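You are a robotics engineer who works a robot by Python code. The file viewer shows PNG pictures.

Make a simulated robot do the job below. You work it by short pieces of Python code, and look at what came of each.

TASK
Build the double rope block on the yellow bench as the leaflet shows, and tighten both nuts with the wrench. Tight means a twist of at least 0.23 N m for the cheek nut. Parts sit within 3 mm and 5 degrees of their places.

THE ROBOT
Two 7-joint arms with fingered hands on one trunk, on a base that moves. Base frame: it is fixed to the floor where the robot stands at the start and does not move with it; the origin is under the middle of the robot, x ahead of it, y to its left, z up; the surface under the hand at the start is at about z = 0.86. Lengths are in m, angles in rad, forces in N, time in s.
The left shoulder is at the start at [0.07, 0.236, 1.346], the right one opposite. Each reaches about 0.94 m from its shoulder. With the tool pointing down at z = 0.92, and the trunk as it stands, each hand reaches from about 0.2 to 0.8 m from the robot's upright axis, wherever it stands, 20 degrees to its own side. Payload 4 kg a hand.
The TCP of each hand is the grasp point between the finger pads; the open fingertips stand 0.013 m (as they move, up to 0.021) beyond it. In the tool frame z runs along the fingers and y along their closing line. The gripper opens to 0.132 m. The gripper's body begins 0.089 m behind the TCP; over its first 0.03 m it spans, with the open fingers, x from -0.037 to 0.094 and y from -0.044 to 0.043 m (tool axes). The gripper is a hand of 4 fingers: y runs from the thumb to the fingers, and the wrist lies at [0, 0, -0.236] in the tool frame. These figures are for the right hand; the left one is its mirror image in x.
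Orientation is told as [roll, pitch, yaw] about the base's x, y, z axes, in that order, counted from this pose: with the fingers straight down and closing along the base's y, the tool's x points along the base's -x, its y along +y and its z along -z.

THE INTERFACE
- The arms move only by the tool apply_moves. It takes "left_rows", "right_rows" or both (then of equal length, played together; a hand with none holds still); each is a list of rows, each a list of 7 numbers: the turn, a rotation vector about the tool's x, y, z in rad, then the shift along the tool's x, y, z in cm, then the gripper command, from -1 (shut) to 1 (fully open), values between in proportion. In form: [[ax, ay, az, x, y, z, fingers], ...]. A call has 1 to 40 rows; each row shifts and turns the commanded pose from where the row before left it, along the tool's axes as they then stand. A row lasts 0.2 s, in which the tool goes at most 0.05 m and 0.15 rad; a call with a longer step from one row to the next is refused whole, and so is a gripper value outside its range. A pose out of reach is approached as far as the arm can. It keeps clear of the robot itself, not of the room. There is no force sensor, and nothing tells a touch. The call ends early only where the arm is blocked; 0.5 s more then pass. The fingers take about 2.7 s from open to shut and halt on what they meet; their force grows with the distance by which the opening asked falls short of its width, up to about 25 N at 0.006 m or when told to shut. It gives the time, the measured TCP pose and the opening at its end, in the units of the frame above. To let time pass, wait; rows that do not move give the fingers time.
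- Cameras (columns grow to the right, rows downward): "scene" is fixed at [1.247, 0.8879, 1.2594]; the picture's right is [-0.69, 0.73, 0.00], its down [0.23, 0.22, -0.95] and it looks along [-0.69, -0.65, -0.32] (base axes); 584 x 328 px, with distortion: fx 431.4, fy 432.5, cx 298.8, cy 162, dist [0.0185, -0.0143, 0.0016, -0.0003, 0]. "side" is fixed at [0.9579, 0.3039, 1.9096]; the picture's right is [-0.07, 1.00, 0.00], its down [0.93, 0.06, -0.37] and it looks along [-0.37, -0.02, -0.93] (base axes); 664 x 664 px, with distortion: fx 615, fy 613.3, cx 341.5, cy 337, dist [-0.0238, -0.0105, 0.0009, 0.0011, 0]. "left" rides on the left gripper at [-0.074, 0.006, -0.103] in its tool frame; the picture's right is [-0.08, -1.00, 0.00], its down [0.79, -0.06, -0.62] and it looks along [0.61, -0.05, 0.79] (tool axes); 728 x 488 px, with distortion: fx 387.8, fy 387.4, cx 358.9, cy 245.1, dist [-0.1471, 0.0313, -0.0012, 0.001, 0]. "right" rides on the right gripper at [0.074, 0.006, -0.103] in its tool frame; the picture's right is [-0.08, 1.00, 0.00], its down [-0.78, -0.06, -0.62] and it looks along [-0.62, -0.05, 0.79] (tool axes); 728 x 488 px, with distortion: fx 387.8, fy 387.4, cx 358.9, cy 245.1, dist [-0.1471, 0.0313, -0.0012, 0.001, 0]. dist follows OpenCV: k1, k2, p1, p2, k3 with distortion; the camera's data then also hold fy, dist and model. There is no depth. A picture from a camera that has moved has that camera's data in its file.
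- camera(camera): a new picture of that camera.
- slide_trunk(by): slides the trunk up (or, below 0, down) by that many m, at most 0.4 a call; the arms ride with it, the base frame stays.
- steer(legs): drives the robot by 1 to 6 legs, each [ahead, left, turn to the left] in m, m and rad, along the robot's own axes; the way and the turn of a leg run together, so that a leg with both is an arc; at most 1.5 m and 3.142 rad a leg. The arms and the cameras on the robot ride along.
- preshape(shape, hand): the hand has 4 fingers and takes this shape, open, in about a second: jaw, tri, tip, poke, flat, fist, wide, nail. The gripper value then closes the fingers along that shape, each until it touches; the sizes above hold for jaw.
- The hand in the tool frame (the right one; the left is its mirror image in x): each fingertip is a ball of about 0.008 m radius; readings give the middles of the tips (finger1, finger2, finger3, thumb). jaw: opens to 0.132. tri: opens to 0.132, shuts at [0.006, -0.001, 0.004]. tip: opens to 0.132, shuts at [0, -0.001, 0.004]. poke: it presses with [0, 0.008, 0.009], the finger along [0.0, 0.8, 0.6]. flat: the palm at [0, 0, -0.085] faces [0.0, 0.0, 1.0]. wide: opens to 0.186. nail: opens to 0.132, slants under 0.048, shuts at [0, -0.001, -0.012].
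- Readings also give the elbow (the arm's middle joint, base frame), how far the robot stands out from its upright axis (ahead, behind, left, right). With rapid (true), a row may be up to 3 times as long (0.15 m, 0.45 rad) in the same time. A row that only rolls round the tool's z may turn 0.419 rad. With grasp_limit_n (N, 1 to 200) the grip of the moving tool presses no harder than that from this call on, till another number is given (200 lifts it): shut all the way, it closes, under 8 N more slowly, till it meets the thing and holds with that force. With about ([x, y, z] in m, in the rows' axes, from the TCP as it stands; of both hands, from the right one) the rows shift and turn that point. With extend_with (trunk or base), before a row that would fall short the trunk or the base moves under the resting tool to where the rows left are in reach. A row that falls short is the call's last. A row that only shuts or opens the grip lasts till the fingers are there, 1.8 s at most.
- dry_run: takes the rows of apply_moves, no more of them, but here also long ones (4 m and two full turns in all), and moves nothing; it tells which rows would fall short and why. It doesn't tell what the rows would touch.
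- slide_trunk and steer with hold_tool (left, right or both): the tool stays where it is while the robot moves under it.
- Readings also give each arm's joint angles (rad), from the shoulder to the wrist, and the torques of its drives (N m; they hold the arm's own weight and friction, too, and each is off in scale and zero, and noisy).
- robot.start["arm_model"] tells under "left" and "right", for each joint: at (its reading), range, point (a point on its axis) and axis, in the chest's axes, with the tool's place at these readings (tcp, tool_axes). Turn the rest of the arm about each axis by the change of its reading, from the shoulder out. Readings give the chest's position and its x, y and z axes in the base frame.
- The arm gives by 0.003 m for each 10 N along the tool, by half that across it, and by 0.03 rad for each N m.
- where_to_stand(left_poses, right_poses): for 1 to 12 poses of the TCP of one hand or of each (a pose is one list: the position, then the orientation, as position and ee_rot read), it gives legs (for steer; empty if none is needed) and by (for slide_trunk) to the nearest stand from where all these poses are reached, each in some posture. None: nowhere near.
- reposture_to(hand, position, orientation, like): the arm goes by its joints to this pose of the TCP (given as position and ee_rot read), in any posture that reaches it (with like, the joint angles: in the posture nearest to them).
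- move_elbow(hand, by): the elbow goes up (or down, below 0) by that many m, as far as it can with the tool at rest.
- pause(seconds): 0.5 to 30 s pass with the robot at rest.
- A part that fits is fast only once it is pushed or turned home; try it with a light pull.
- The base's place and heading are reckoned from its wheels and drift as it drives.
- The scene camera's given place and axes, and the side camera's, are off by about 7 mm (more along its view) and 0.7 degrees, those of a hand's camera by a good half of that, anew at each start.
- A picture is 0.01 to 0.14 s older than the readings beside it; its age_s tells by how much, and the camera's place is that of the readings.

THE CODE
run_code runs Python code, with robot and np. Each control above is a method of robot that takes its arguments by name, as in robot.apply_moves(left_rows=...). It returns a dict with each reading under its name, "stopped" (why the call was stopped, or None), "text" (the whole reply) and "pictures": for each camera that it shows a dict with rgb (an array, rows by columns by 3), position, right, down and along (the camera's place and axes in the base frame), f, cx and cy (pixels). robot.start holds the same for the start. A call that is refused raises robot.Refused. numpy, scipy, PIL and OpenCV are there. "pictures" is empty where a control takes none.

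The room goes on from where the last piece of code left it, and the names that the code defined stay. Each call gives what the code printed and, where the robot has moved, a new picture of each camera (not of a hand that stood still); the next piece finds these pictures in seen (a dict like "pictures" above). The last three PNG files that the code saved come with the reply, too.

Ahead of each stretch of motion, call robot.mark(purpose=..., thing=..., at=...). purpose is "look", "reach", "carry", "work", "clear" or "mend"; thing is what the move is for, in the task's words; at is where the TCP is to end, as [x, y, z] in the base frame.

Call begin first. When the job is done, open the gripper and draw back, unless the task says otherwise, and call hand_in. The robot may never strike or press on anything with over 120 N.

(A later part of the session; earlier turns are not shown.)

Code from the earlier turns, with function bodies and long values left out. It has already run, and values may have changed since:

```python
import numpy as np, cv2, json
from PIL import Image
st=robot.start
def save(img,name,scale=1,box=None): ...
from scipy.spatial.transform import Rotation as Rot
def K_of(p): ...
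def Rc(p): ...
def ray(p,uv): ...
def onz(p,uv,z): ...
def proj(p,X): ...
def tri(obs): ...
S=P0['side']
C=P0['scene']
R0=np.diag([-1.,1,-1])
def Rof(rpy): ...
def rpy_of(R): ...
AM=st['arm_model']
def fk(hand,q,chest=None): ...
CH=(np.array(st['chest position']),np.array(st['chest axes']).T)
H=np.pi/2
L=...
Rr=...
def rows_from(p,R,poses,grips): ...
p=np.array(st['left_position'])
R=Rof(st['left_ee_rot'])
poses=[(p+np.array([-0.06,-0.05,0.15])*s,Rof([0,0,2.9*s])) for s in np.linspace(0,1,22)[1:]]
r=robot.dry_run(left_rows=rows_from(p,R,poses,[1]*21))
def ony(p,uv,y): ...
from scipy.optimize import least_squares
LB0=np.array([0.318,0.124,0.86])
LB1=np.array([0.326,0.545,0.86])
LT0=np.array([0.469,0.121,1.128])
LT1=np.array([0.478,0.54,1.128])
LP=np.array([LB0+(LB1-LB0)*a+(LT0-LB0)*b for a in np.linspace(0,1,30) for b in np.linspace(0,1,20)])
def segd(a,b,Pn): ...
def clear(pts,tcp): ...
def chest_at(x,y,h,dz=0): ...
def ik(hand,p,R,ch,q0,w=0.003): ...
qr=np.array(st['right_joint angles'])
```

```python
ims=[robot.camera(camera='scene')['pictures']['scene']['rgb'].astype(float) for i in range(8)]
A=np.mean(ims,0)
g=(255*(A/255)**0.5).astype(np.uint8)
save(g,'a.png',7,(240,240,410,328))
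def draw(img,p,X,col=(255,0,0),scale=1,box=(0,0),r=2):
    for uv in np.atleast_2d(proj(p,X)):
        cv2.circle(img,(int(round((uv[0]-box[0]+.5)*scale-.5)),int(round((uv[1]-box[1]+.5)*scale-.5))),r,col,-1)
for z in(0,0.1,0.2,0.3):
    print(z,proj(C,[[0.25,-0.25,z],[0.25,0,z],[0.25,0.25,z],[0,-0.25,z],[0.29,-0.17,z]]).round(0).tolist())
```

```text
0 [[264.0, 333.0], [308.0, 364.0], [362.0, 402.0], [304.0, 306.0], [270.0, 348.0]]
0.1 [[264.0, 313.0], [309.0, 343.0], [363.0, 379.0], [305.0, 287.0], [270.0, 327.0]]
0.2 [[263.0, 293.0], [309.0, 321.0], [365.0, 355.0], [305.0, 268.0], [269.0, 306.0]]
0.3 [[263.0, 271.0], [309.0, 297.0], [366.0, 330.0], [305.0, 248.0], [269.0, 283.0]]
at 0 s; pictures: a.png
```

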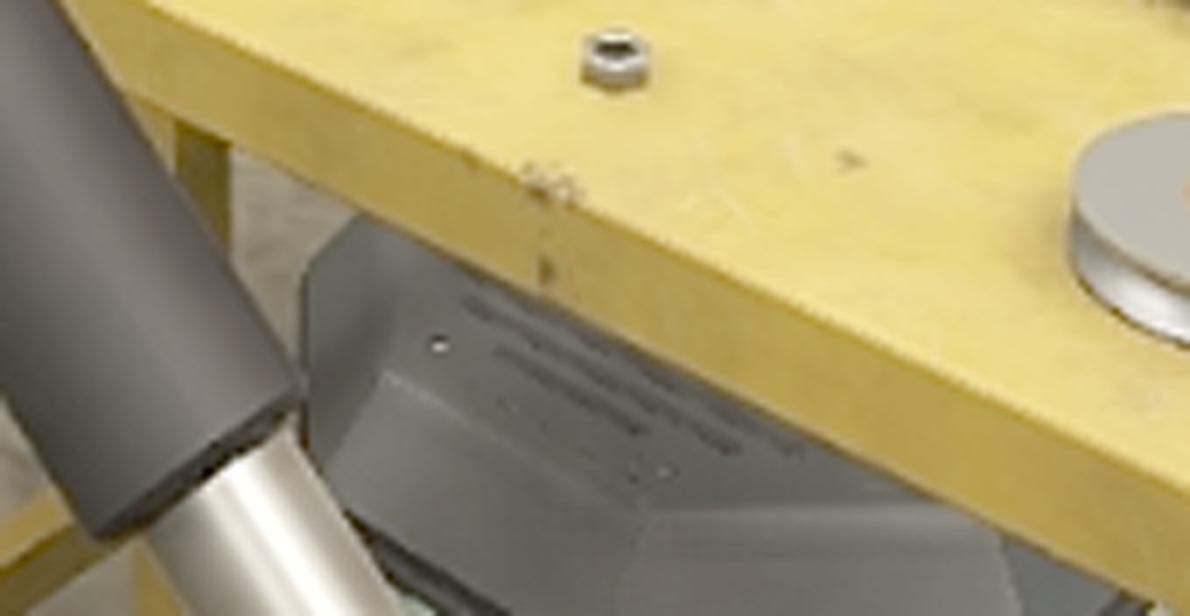

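```python
LAST=dict(st); GR={'left':1.0,'right':1.0}; LOG=[]
def gw(w): return float(np.clip(2*w/0.132-1,-1,1))
def pose(h): return np.array(LAST[h+'_position']),np.array(LAST[h+'_ee_rot'])
def upd(r,show=True,hands=('left','right')):
    global LAST,CH
    LAST={**LAST,**{k:v for k,v in r.items() if k!='pictures'}}
    CH=(np.array(LAST['chest position']),np.array(LAST['chest axes']).T)
    if r.get('stopped'): print('STOPPED',r['stopped'])
    if show:
        for h in hands:
            _,_,pts=fk(h,LAST[h+'_joint angles'])
            print(h,LAST[h+'_position'],LAST[h+'_ee_rot'],'gap',LAST[h+'_finger_gap'],'q',LAST[h+'_joint angles'],'clr',round(clear(pts,np.array(LAST[h+'_position'])),3))
        print('t',LAST['t'],'chest z',LAST['chest position'][2])
    return r
def plan(h,wps,v=0.04,w=0.13,acc=3,dec=3,rnd=0.06,start=None):
    # wps: list of 6-vectors (xyz, rpy); corners rounded; returns list of (p,R) and the path fraction
    p,e=pose(h) if start is None else (np.array(start[:3]),np.array(start[3:]))
    W=[np.r_[p,e]]+[np.array(x,float) for x in wps]
    W[0][5]+=2*np.pi*np.round((W[1][5]-W[0][5])/(2*np.pi))
    pts=[W[0]]
    for i in range(1,len(W)-1):
        a,b,c=W[i-1],W[i],W[i+1]
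        fa=min(0.5,rnd/max(np.linalg.norm((a-b)[:3]),1e-6));fc=min(0.5,rnd/max(np.linalg.norm((c-b)[:3]),1e-6))
        A_=b+(a-b)*fa;C_=b+(c-b)*fc
        for t in np.linspace(0,1,15): pts.append((1-t)**2*A_+2*t*(1-t)*b+t*t*C_)
    pts.append(W[-1]);pts=np.array(pts);d=np.diff(pts,axis=0)
    s=np.r_[0,np.cumsum(np.maximum(np.maximum(np.linalg.norm(d[:,:3],axis=1)/v,np.linalg.norm(d[:,3:],axis=1)/w),1e-9))]
    n=1
    while True:
        k=np.arange(n);sp=np.minimum(1,np.minimum((k+1)/(acc+1),(n-k)/(dec+1)))
        if sp.sum()>=s[-1]: break
        n+=1
    u=np.cumsum(sp)/sp.sum()
    out=np.array([np.interp(u*s[-1],s,pts[:,j]) for j in range(6)]).T
    return W[0],out
def mkrows(h,wps,grip=None,gfrom=0.0,**kw):
    w0,out=plan(h,wps,**kw);n=len(out)
    g0=GR[h];g1=g0 if grip is None else grip
    gs=[g0 if (i+1)/n<=gfrom else g1 for i in range(n)]
    return rows_from(w0[:3],Rof(w0[3:]),[(o[:3],Rof(o[3:])) for o in out],gs)
def play(left=None,right=None,dry=False,show=True,**kw):
    n=max(len(x) for x in(left,right) if x is not None)
    R_={}
    for h,x in(('left',left),('right',right)):
        if x is not None: R_[h]=x+[[0.]*6+[x[-1][6]]]*(n-len(x))
    if dry:
        assert n<=40,n
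        r=robot.dry_run(**{h+'_rows':x for h,x in R_.items()});print(n,r['text']);return r
    for i in range(0,n,40):
        r=robot.apply_moves(**{h+'_rows':x[i:i+40] for h,x in R_.items()},**kw)
        for h,x in R_.items(): GR[h]=x[i:i+40][-1][6]
        upd(r,show and(i+40>=n or bool(r.get('stopped'))),tuple(R_))
        if r.get('stopped'): print(r['text']);break
    return r
def go(h,wps,grip=None,dry=False,gfrom=0.0,call={},**kw):
    return play(**{h:mkrows(h,wps,grip,gfrom,**kw)},dry=dry,**call)
PIC={}
def snap(cam,name=None,n=4):
    rs=[robot.camera(camera=cam) for i in range(n)]
    p=dict(rs[-1]['pictures'][cam]);p['rgb']=np.mean([r['pictures'][cam]['rgb'].astype(float) for r in rs],0).round().astype(np.uint8)
    r=rs[-1]
    if cam in('left','right'):
        src=r if cam+'_position' in r else LAST
        p['tcp']=np.array(src[cam+'_position']);p['rpy']=np.array(src[cam+'_ee_rot']);p['tips']=np.array(src[cam+'_fingertips']);p['hand']=cam
    if name: PIC[name]=p
    return p
PIC['r0']=snap('right');PIC['l0']=snap('left');PIC['s0']=snap('side',n=8);PIC['c0']=snap('scene',n=8)
print(robot.camera(camera='left').keys())
wp=[[0.33,0.41,1.14,0,0,0.7],[0.32,0.30,1.22,0,0,3.05]]
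r=go('left',wp,dry=True,w=0.145,acc=2,dec=2)
if 'every row is in reach' in r['text']:
    robot.mark(purpose='look',thing='leaflet',at=wp[-1][:3])
    go('left',wp,w=0.145,acc=2,dec=2)
    p=snap('left','l1');save(p['rgb'][::-1,::-1],'a.png',2)
```

```text
dict_keys(['stopped', 'text', 'taken', 'pictures'])
24 every row is in reach
left fingertips at the last pose, as now bent (base frame): [[0.289, 0.227, 1.215], [0.312, 0.225, 1.215], [0.335, 0.223, 1.215], [0.325, 0.374, 1.216]]
left [0.3187, 0.2989, 1.2213] [-0.001, 0.002, 3.054] gap 0.1316 q [0.037, 2.267, 0.45, 2.513, -1.15, 0.733, 1.173] clr 0.135
t 5.9 chest z 1.3468
at 6 s; pictures: scene, left, side, a.png
```

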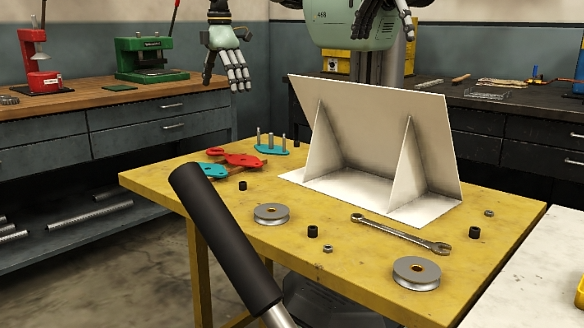

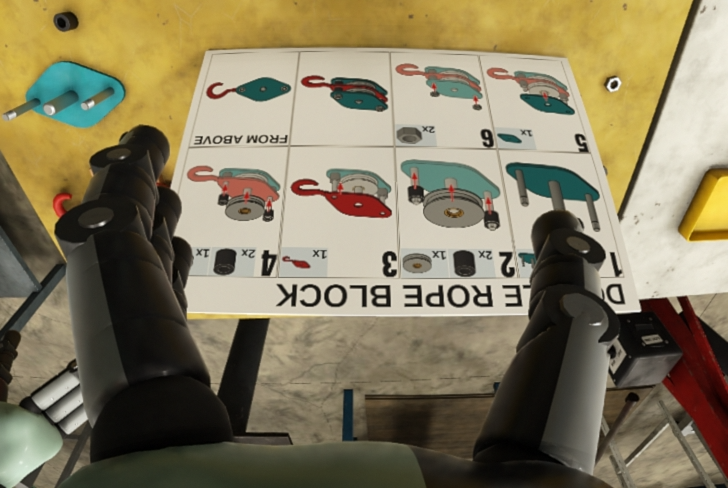

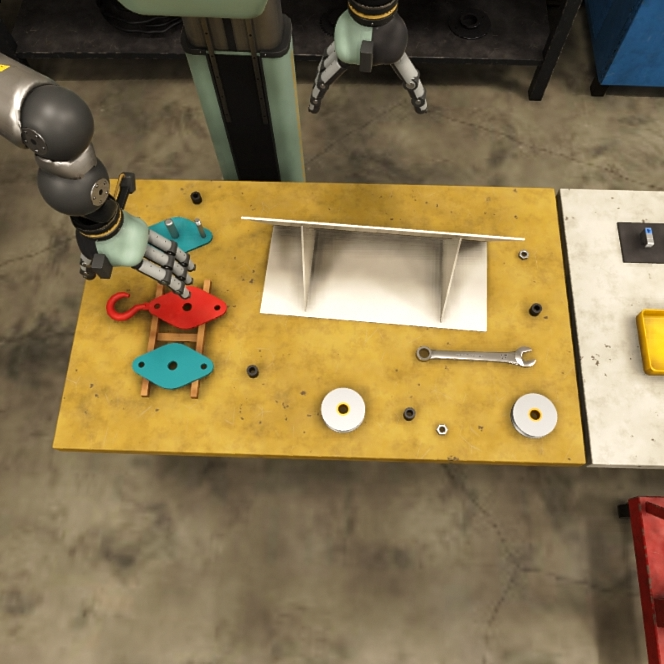

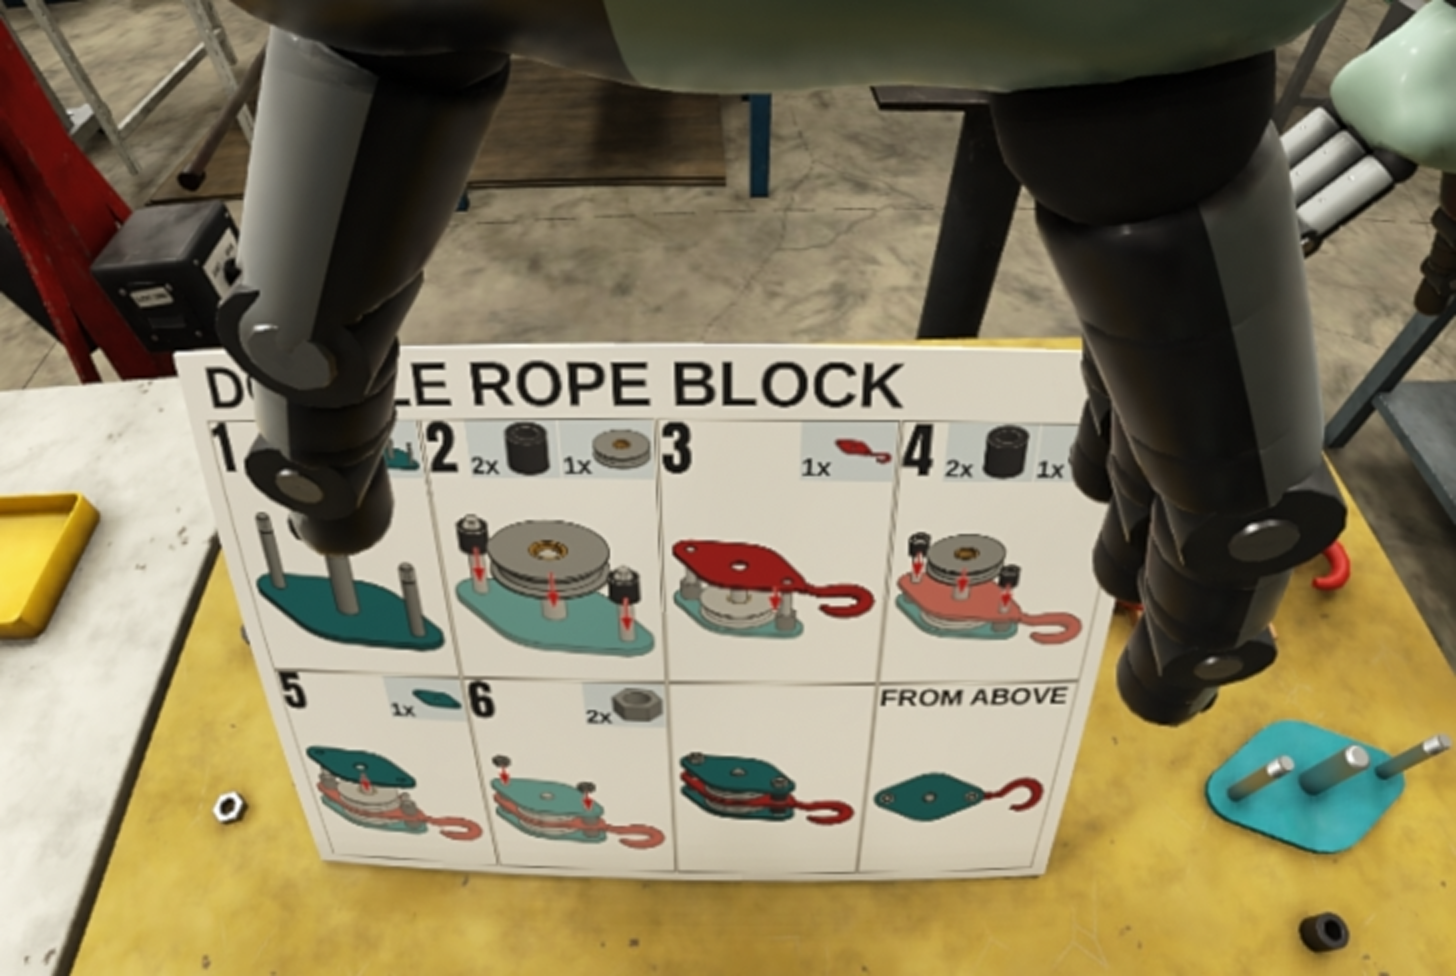

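```python
p=PIC['l1']
def rect(p,O,U,V,w,h):
    uu,vv=np.meshgrid(np.linspace(0,1,w),np.linspace(0,1,h))
    X=O+uu[...,None]*U+vv[...,None]*V
    m=proj(p,X.reshape(-1,3)).reshape(h,w,2).astype(np.float32)
    return cv2.remap(p['rgb'],m[...,0],m[...,1],cv2.INTER_CUBIC)
Image.fromarray(rect(p,LT1,LT0-LT1,LB1-LT1,1500,1100)).save('a.png')
save(p['rgb'][::-1,::-1],'b.png',6,(330,340,560,440))
save(p['rgb'][::-1,::-1],'c.png',7,(590,340,728,488))
```

```text
at 6 s; pictures: a.png, b.png, c.png
```

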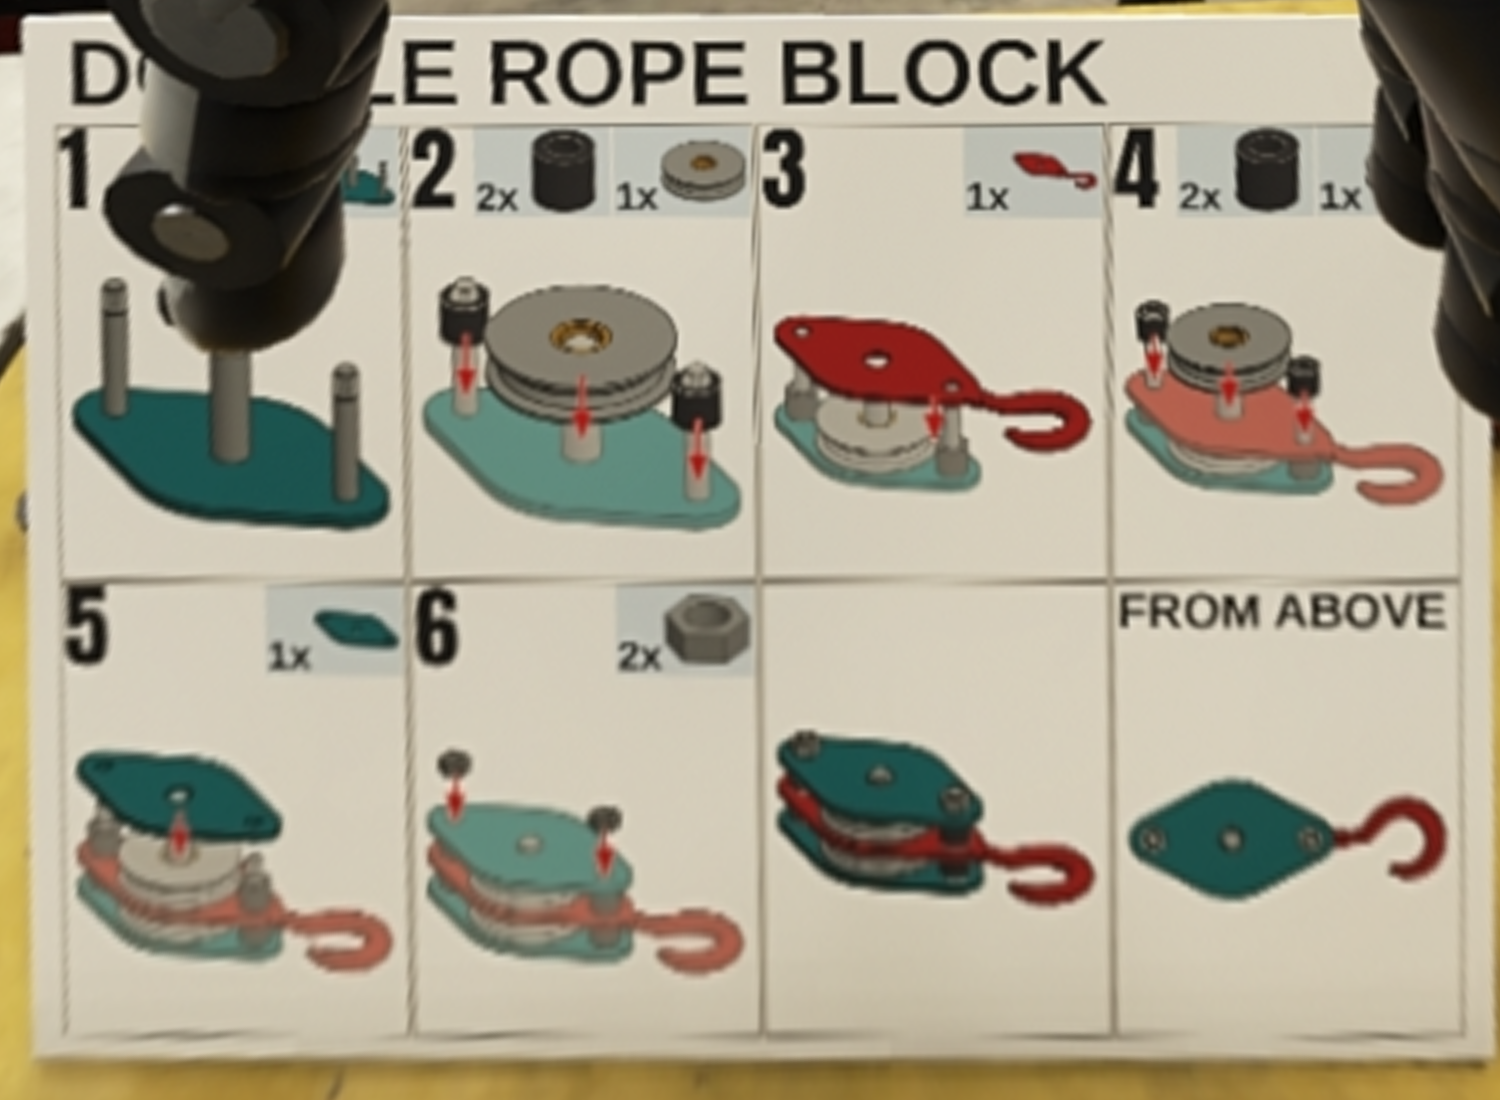

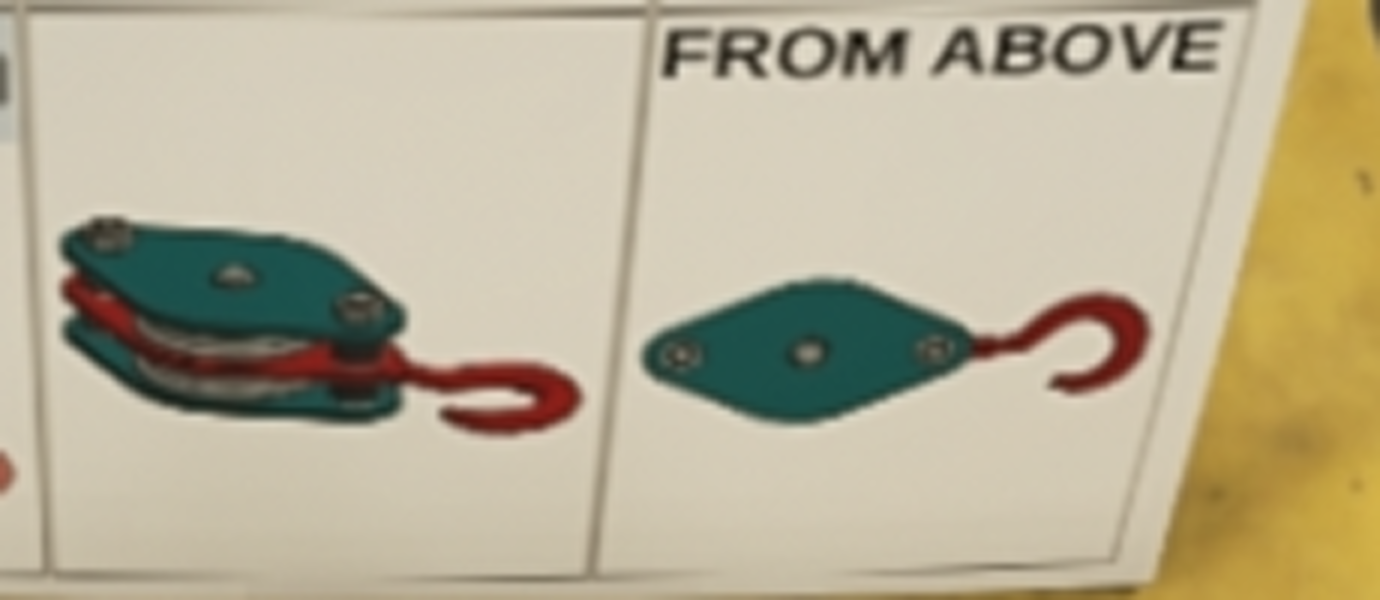

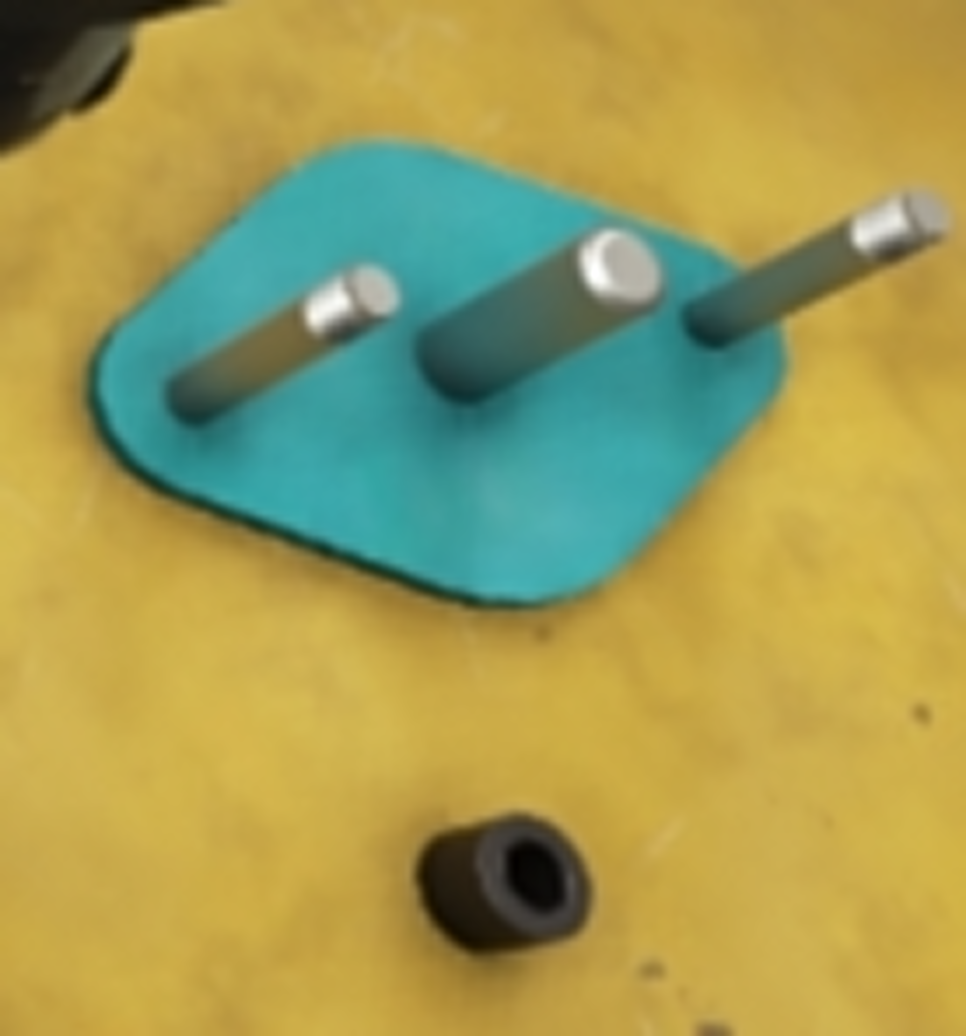

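```python
robot.mark(purpose='reach',thing='first spacer',at=[0.267,-0.034,0.88])
r=upd(robot.preshape(shape='tip',hand='right'),hands=('right',));print(r['right_fingertips'])
wp=[[0.315,-0.095,1.0,0,0,H]]
r=go('right',wp,grip=gw(0.05),dry=True)
if 'every row is in reach' in r['text']:
    r=go('right',wp,grip=gw(0.05));print(r['right_fingertips'])
    p=snap('right','r1');save(p['rgb'],'a.png',2)
```

```text
right [0.5588, -0.0302, 1.0931] [-0.001, 0.003, 0.0] gap 0.132 q [1.831, 0.195, -1.772, 1.438, -1.457, 0.271, 1.234] clr 0.131
t 6.8 chest z 1.3468
[[0.0226, 0.0995, -0.0092], [-0.0003, 0.0743, 0.0052], [-0.0231, 0.0995, -0.0088], [0.0001, -0.0757, 0.0036]]
16 every row is in reach
right fingertips at the last pose, as now bent (base frame): [[0.215, -0.117, 1.008], [0.24, -0.094, 0.994], [0.215, -0.071, 1.008], [0.39, -0.094, 0.996]]
right [0.3142, -0.0947, 0.9985] [-0.004, 0.0, 1.571] gap 0.0486 q [1.883, 0.37, -2.025, 2.431, -1.136, -0.059, 0.412] clr 0.184
t 11.1 chest z 1.346
[[0.0236, 0.1024, -0.0116], [-0.0004, 0.0329, 0.0048], [-0.0233, 0.1021, -0.0124], [0.0, -0.0336, 0.0038]]
at 11 s; pictures: scene, right, side, a.png
```

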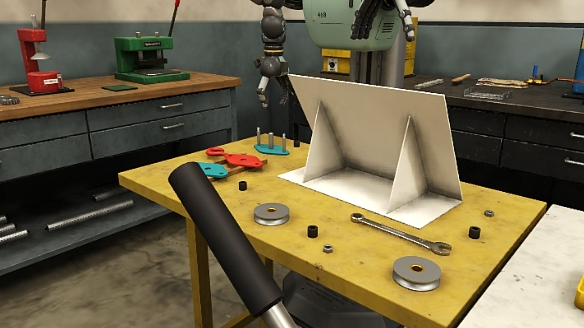

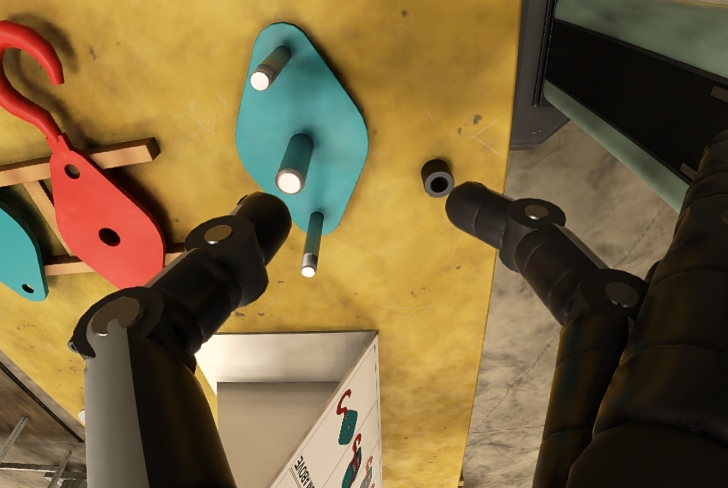

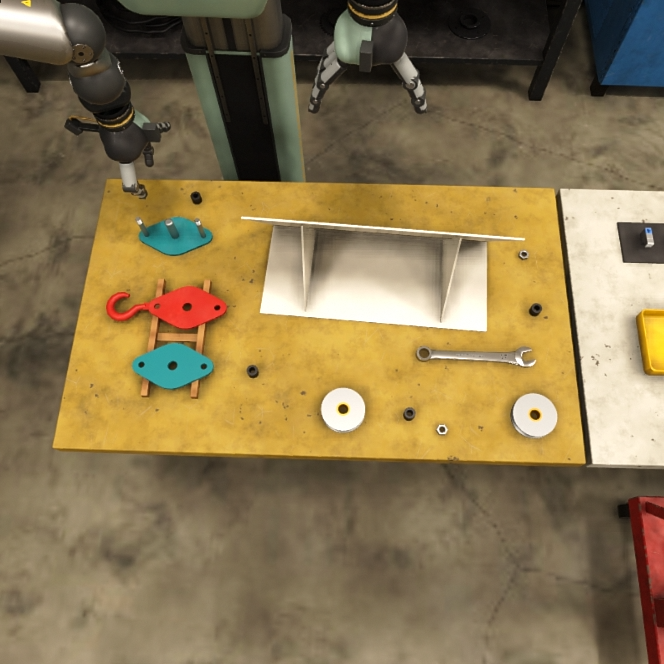

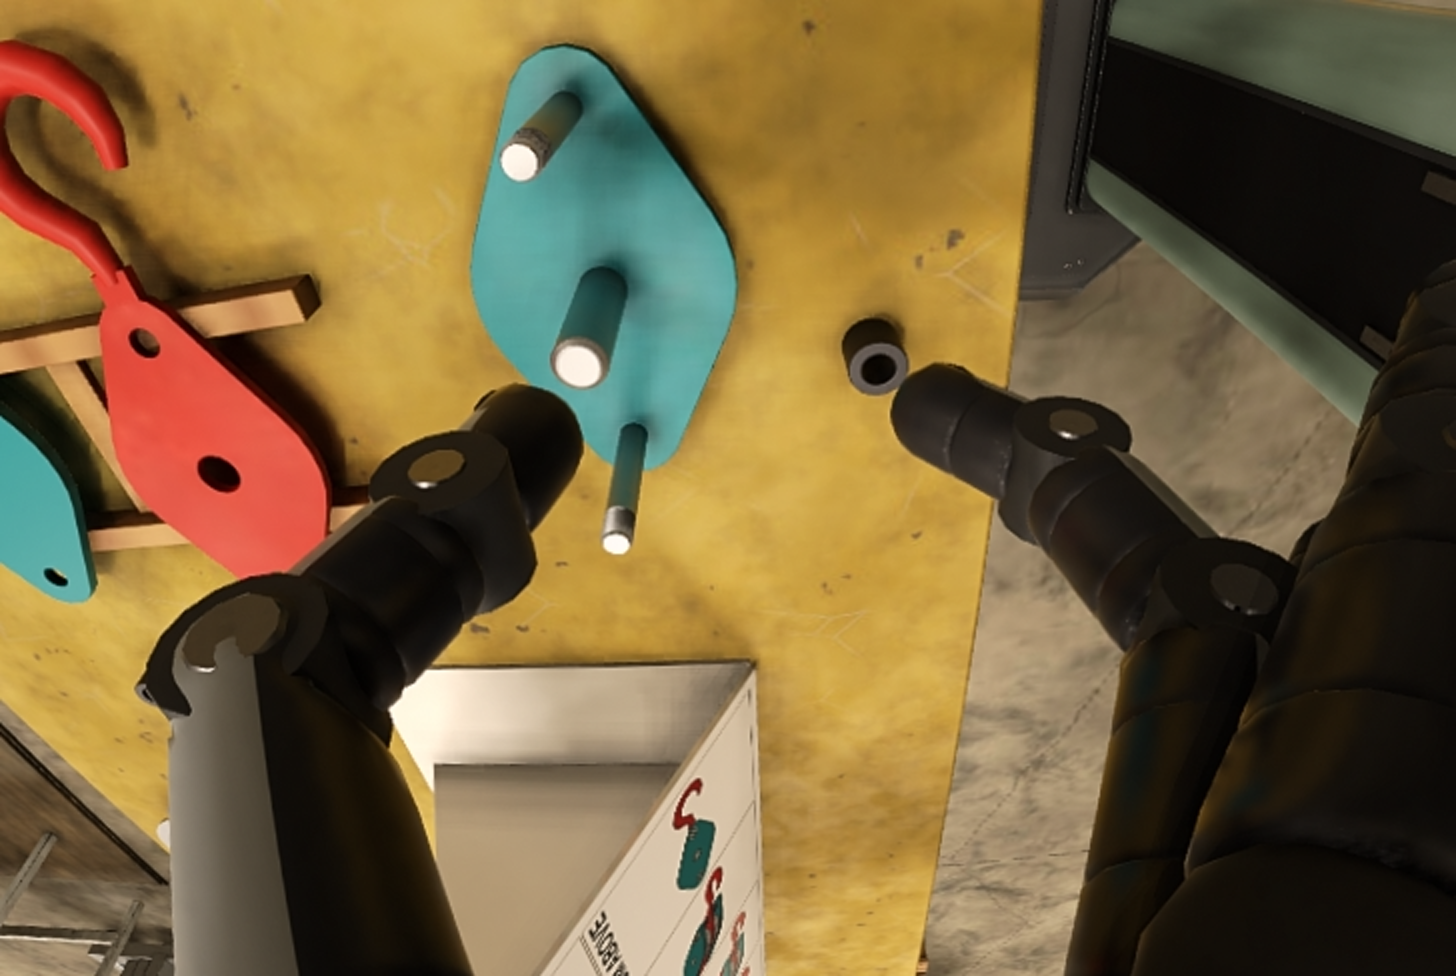

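```python
PIC['s1']=snap('side',n=8);PIC['c1']=snap('scene',n=8)
def t2b(p,X): return p['tcp']+np.array(X)@Rof(p['rpy']).T
def b2t(p,X): return (np.array(X)-p['tcp'])@Rof(p['rpy'])
for n in('r0','r1','l0','l1'):
    p=PIC[n];R=Rof(p['rpy']);print(n,b2t(p,p['position']),(R.T@Rc(p)).T.ravel())
def circ(c,r,n=40,R=np.eye(3)):
    a=np.linspace(0,2*np.pi,n,endpoint=False);return np.array(c)+r*np.c_[np.cos(a),np.sin(a),0*a]@R.T
def ball(p,c,r,n=60):
    d=c-p['position'];d/=np.linalg.norm(d);u=np.cross(d,[1,0.3,0.1]);u/=np.linalg.norm(u);return circ(c,r,n,np.c_[u,np.cross(d,u),d])
def view(p,name,box,scale,curves=(),gamma=1.0,grid=0):
    x0,y0,x1,y1=box;img=p['rgb'][y0:y1,x0:x1]
    if gamma!=1: img=(255*(img/255.)**gamma).astype(np.uint8)
    im=cv2.resize(np.ascontiguousarray(img),None,fx=scale,fy=scale,interpolation=cv2.INTER_CUBIC)
    cols=[(255,0,0),(0,255,0),(0,80,255),(255,0,255),(0,255,255),(255,255,255)]
    for i,c in enumerate(curves): draw(im,p,c,cols[i%6],scale,(x0,y0),1)
    if grid:
        for x in range(-(-x0//grid)*grid,x1,grid):
            X=int((x-x0+.5)*scale);cv2.line(im,(X,0),(X,8),(0,0,255),1);cv2.putText(im,str(x),(X-12,20),0,0.4,(0,0,255),1)
        for y in range(-(-y0//grid)*grid,y1,grid):
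            Y=int((y-y0+.5)*scale);cv2.line(im,(0,Y),(8,Y),(0,0,255),1);cv2.putText(im,str(y),(10,Y+4),0,0.4,(0,0,255),1)
    if name: Image.fromarray(im).save(name)
    return im
p=PIC['r1']
view(p,'a.png',(220,140,520,290),5,[ball(p,t2b(p,p['tips'][i]),0.008) for i in(1,3)],gamma=0.6,grid=20)
view(PIC['s1'],'b.png',(120,180,240,270),10,grid=10)
r1,l1,s1,c1=PIC['r1'],PIC['l1'],PIC['s1'],PIC['c1']
def lf(x,y): return (727-(590+(x+.5)/7-.5),487-(340+(y+.5)/7-.5))
for n,a,b in[('studR',(259.2,80.2),lf(925,215)),('axle',(289.2,181.7),lf(622,267)),('studL',(308,271.3),lf(372,292)),('sp1',(438.5,183.7),lf(533,875))]:
    print(n,tri([(r1,a),(l1,b)]))
print('red c',tri([(r1,(109,236.5)),(s1,(187,306.5))]))
```

```text
r0 [ 0.0738  0.0053 -0.1033] [-0.0776  0.997   0.0005 -0.7836 -0.0607 -0.6183 -0.6164 -0.0484  0.7859]
r1 [ 0.0743  0.0067 -0.1042] [-0.0791  0.9969  0.0011 -0.7862 -0.0617 -0.6148 -0.6129 -0.0495  0.7886]
l0 [-0.0722  0.0045 -0.1038] [-0.0794 -0.9968 -0.0001  0.7849 -0.0625 -0.6165  0.6146 -0.049   0.7873]
l1 [-0.0743  0.0058 -0.1034] [-0.0764 -0.9971  0.0007  0.7847 -0.0606 -0.6169  0.6151 -0.0466  0.7871]
studR (array([ 0.3629, -0.1252,  0.9145]), [array([-7.6,  1.5]), array([-0.9, -3.2])])
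axle (array([ 0.3601, -0.0661,  0.9088]), [array([-7.1,  1.6]), array([-0.9, -3.6])])
studL (array([ 0.3568, -0.008 ,  0.9206]), [array([-5.7,  1.4]), array([-0.7, -3.4])])
sp1 (array([ 0.2712, -0.0376,  0.8728]), [array([-9.6,  1.9]), array([-3.4, -5.9])])
red c (array([ 0.5112, -0.0149,  0.8793]), [array([4.2, 3. ]), array([-1.8,  1. ])])
at 11 s; pictures: a.png, b.png
```

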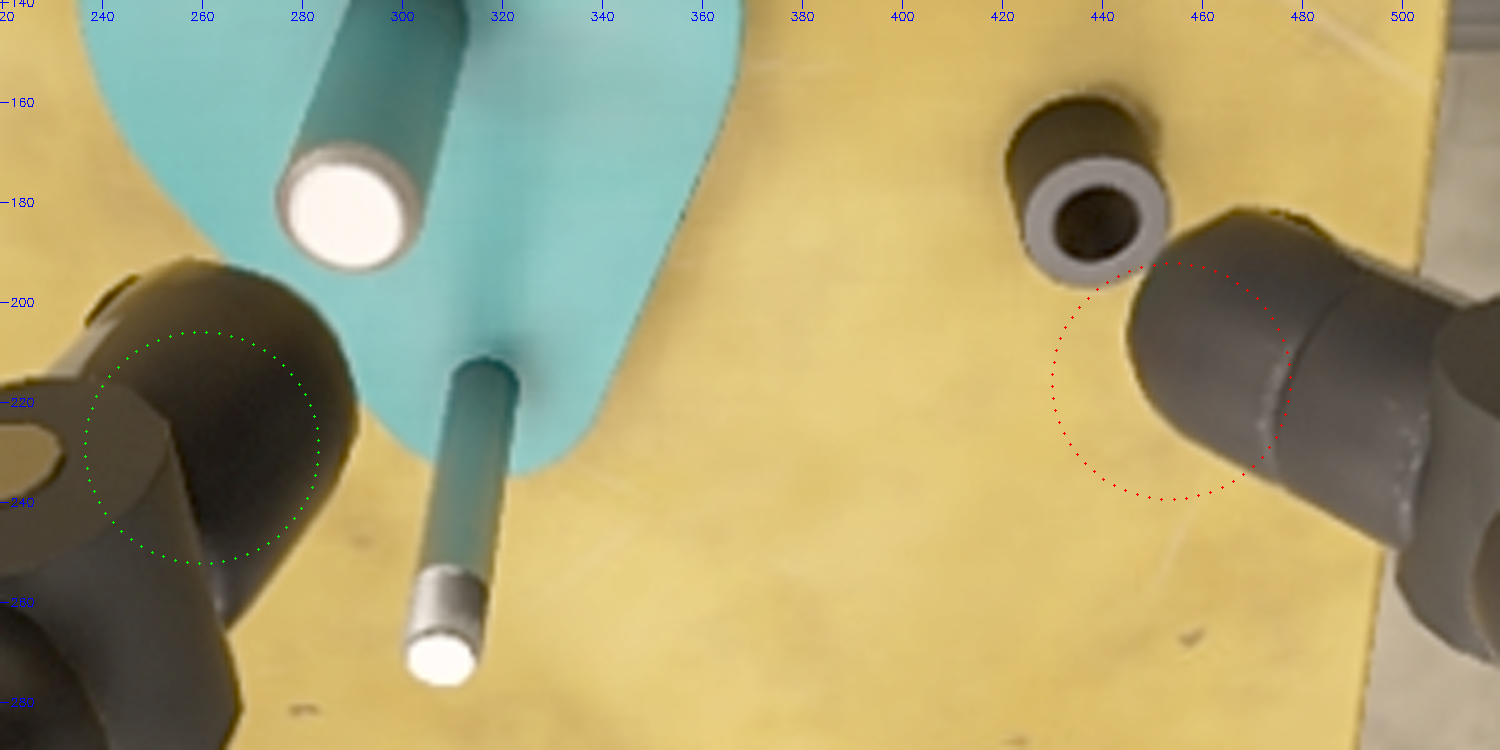

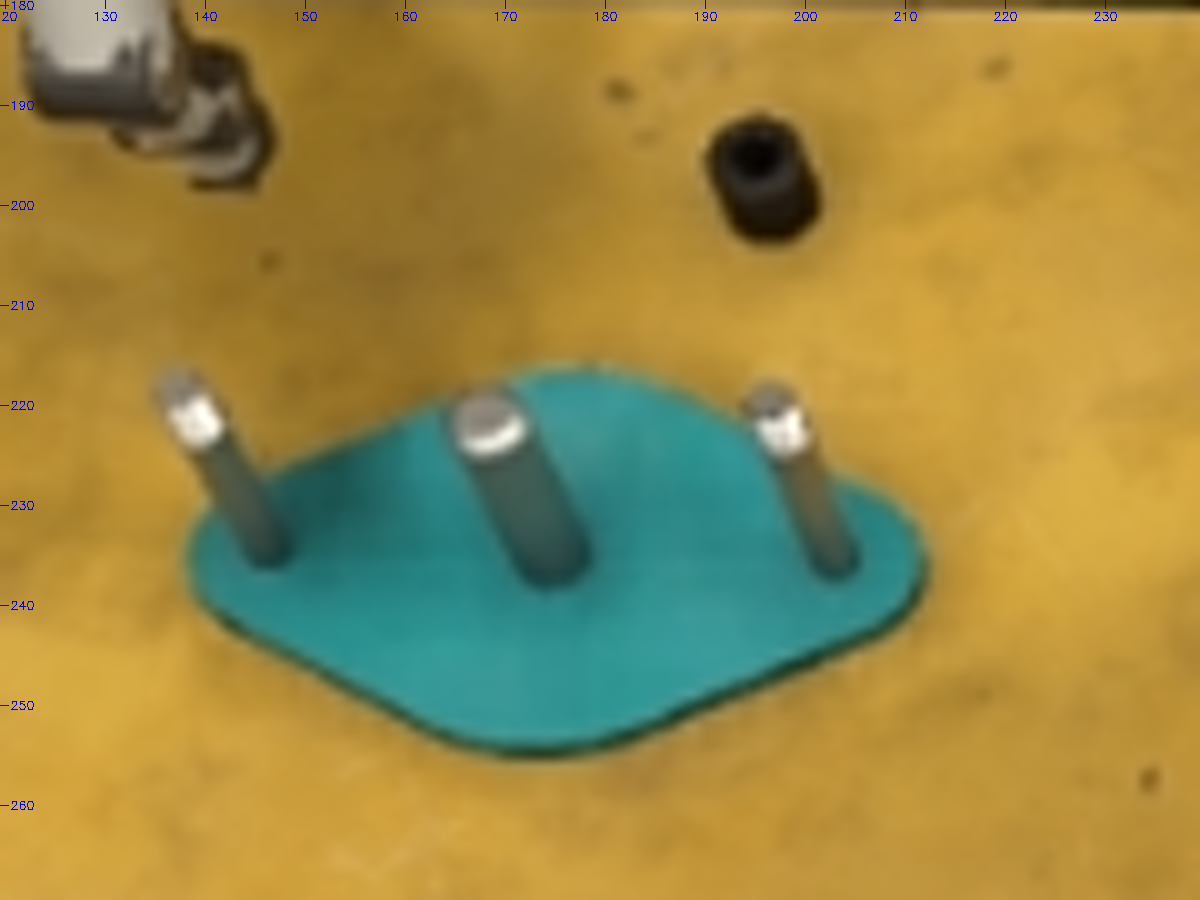

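```python
for i in range(3):
    r=robot.camera(camera='right');q=r['pictures']['right'];print(q['position'],q['right'],q['along'],r['text'][:200])
print(PIC['r1']['position'],PIC['r1']['right'],PIC['r1']['along'])
q=seen['right'];print(q['position'],q['right'],q['along'])
def ortho(p,z,x0,x1,y0,y1,res=0.0005):
    xs=np.arange(x0,x1,res);ys=np.arange(y0,y1,res)
    X,Y=np.meshgrid(xs,ys,indexing='ij');Pw=np.c_[X.ravel(),Y.ravel(),np.full(X.size,z)]
    Xc=(Pw-p['position'])@Rc(p);n=Xc[:,:2]/np.maximum(Xc[:,2:],1e-6);r2=(n**2).sum(1)
    k1,k2,p1,p2,k3=p['dist'];f=1+k1*r2+k2*r2**2
    u=(n[:,0]*f+2*p1*n[:,0]*n[:,1]+p2*(r2+2*n[:,0]**2))*p['f']+p['cx'];v=(n[:,1]*f+p1*(r2+2*n[:,1]**2)+2*p2*n[:,0]*n[:,1])*p['fy']+p['cy']
    bad=(Xc[:,2]<0.01)|(r2>2.2);u[bad]=-100;v[bad]=-100
    return cv2.remap(p['rgb'],u.reshape(X.shape).astype(np.float32),v.reshape(X.shape).astype(np.float32),cv2.INTER_CUBIC)
ims=[ortho(PIC[n],0.86,0.18,0.8,-0.25,0.2,0.001) for n in('r0','r1','l1','s1')]
Image.fromarray(np.hstack(ims)).save('a.png')
```

```text
[ 0.3071 -0.169   1.1027] [-0.9969  0.0789 -0.0051] [ 0.0525  0.6128 -0.7884] taken
[ 0.3071 -0.169   1.1027] [-0.9969  0.0789 -0.0051] [ 0.0525  0.6128 -0.7884] taken
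[ 0.3071 -0.169   1.1027] [-0.9969  0.0789 -0.0051] [ 0.0525  0.6128 -0.7884] taken
[ 0.3071 -0.169   1.1027] [-0.9969  0.0789 -0.0051] [ 0.0525  0.6128 -0.7884]
[ 0.3071 -0.169   1.1027] [-0.9969  0.0789 -0.0051] [ 0.0525  0.6128 -0.7884]
at 11 s; pictures: a.png
```

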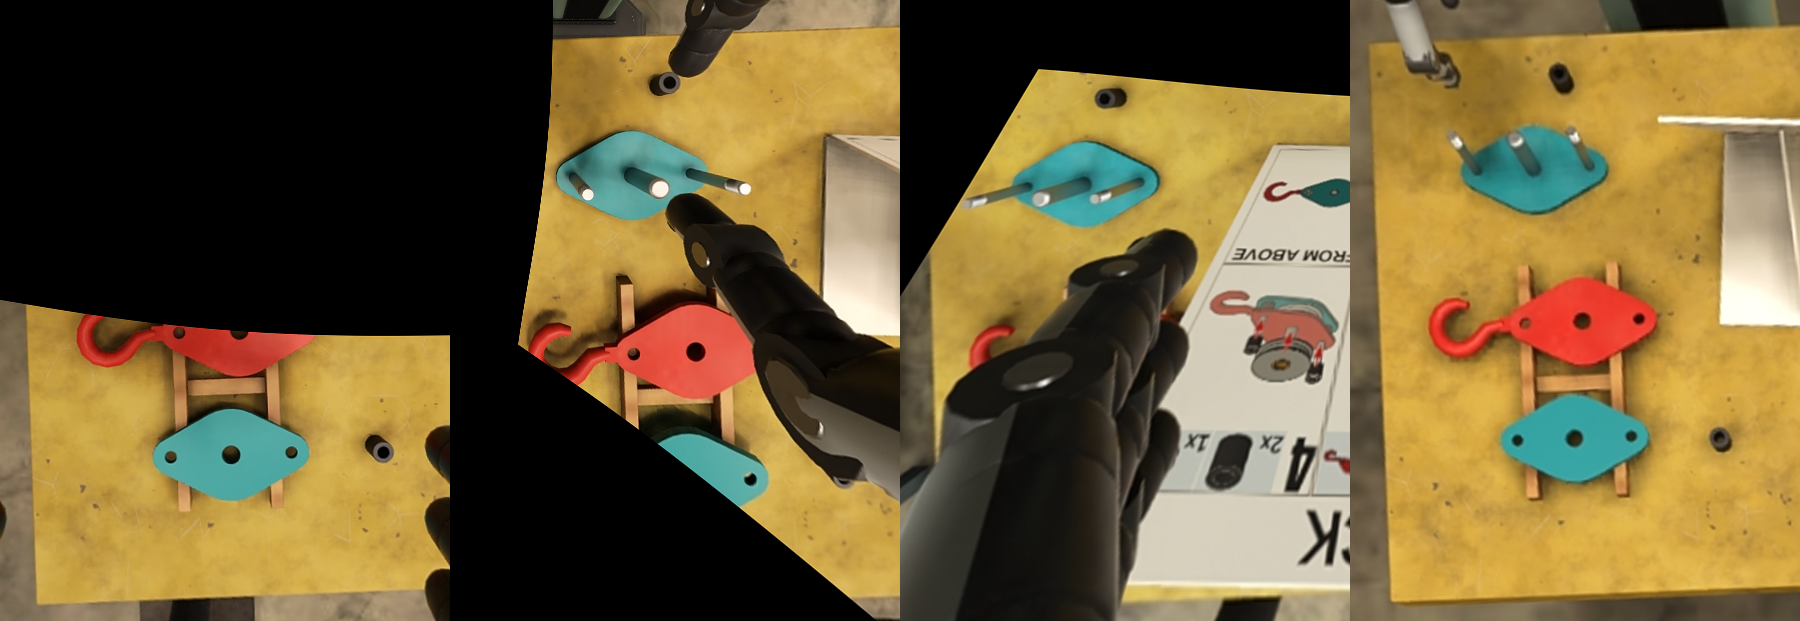

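```python
from scipy import ndimage as ndi
from scipy.sparse import lil_matrix
CAL={'right':np.zeros(6),'left':np.zeros(6),'side':np.zeros(6),'scene':np.zeros(6)};DP={};Z0=0.86;ODO={0:np.zeros(3)};STAND=0
for n,p in PIC.items(): p['cam']={'r':'right','l':'left','s':'side','c':'scene'}[n[0]];p['name']=n;p['stand']=0
MOUNT={'right':(np.array([0.074,0.006,-0.103]),np.array([[-0.078,0.997,0],[-0.785,-0.061,-0.617],[-0.615,-0.048,0.787]]).T),
       'left':(np.array([-0.074,0.006,-0.103]),np.array([[-0.078,-0.997,0],[0.785,-0.061,-0.617],[0.615,-0.048,0.787]]).T)}
for h in MOUNT:
    U,_,Vt=np.linalg.svd(MOUNT[h][1]);MOUNT[h]=(MOUNT[h][0],U@Vt)
def rv(w): return cv2.Rodrigues(np.array(w,float))[0]
def odoT(o):
    R=rv([0,0,o[2]]);c=np.array([0.4,0.1,0]);return R,c-R@c+np.array([o[0],o[1],0])
def cor(p,cal=None,dp=None,odo=None):
    # picture with corrected pose (world = start frame)
    cal=CAL[p['cam']] if cal is None else cal
    dp=DP.get(p['name'],np.zeros(6)) if dp is None else dp
    R=Rc(p);o=np.array(p['position'])
    o=o+R@cal[:3];R=R@rv(cal[3:])
    o=o+dp[:3];R=rv(dp[3:])@R
    if p['cam'] in('left','right'):
        Ro,to=odoT(ODO[p['stand']] if odo is None else odo);o=Ro@o+to;R=Ro@R
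    q=dict(p);q.update(position=o,right=R[:,0],down=R[:,1],along=R[:,2]);return q
def intool(p,cal=None):
    cal=CAL[p['cam']] if cal is None else cal
    o,R=MOUNT[p['cam']];o=o+R@cal[:3];R=R@rv(cal[3:])
    q=dict(p);q.update(position=o,right=R[:,0],down=R[:,1],along=R[:,2]);return q
RES=0.0005;BX=(0.19,0.79,-0.23,0.72)
def prep(p,blur):
    im=ortho(cor(p),Z0,*BX,RES).astype(np.float32)
    hsv=cv2.cvtColor(cv2.GaussianBlur(im,(0,0),3)/255,cv2.COLOR_RGB2HSV)
    m=(hsv[...,0]>33)&(hsv[...,0]<56)&(hsv[...,1]>0.5)&(hsv[...,2]>0.33)
    m=ndi.binary_erosion(ndi.binary_closing(m,iterations=3),iterations=6)
    g=np.log(im[...,0]+im[...,1]+20)
    mf=m.astype(np.float32)
    hp=cv2.GaussianBlur(g,(0,0),blur)-cv2.GaussianBlur(g*mf,(0,0),8)/np.maximum(cv2.GaussianBlur(mf,(0,0),8),1e-3)
    return hp*mf,m
MATCH={}
def match(a,b,srch=30,hw=28,step=36,thr=0.65,cache={}):
    blur=2.0 if a[0] in'sc' or b[0] in'sc' else 1.0
    A,ma=prep(PIC[a],blur);B,mb=prep(PIC[b],blur);pa,pb=cor(PIC[a]),cor(PIC[b]);out=[]
    both=ma&mb;Hh,Ww=A.shape
    for i in range(hw+srch,Hh-hw-srch,step):
        for j in range(hw+srch,Ww-hw-srch,step):
            if both[i-hw:i+hw+1,j-hw:j+hw+1].mean()<0.9: continue
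            c=cv2.matchTemplate(B[i-hw-srch:i+hw+srch+1,j-hw-srch:j+hw+srch+1],A[i-hw:i+hw+1,j-hw:j+hw+1],cv2.TM_CCOEFF_NORMED)
            k,l=np.unravel_index(c.argmax(),c.shape)
            if c[k,l]<thr or k in(0,2*srch) or l in(0,2*srch): continue
            dk=0.5*(c[k-1,l]-c[k+1,l])/(c[k-1,l]-2*c[k,l]+c[k+1,l]);dl=0.5*(c[k,l-1]-c[k,l+1])/(c[k,l-1]-2*c[k,l]+c[k,l+1])
            Xa=[BX[0]+i*RES,BX[2]+j*RES,Z0];Xb=[Xa[0]+(k-srch+dk)*RES,Xa[1]+(l-srch+dl)*RES,Z0]
            out.append(np.r_[proj(pa,Xa),proj(pb,Xb),c[k,l],(np.array(Xb)-Xa)[:2]])
    out=np.array(out).reshape(-1,7)
    if len(out): MATCH[(a,b)]=out
    print(a,b,len(out),(np.median(out[:,5:],0)*1000).round(1) if len(out) else'')
for a,b in[('r0','s1'),('r1','s1'),('l0','s0'),('l1','s1'),('r1','l1'),('l0','l1'),('c1','s1'),('r0','r1')]: match(a,b)
```

```text
r0 s1 190 [-2.1 -0.9]
r1 s1 187 [-2.2  1.1]
l0 s0 94 [-0.5 -0.1]
l1 s1 85 [-10.5  -1.9]
r1 l1 54 [9.7 5.7]
l0 l1 27 [13.  -2.5]
c1 s1 259 [-1.5 10.7]
r0 r1 21 [ 7.6 -4.3]
at 11 s; pictures: none, as the robot has not moved
```

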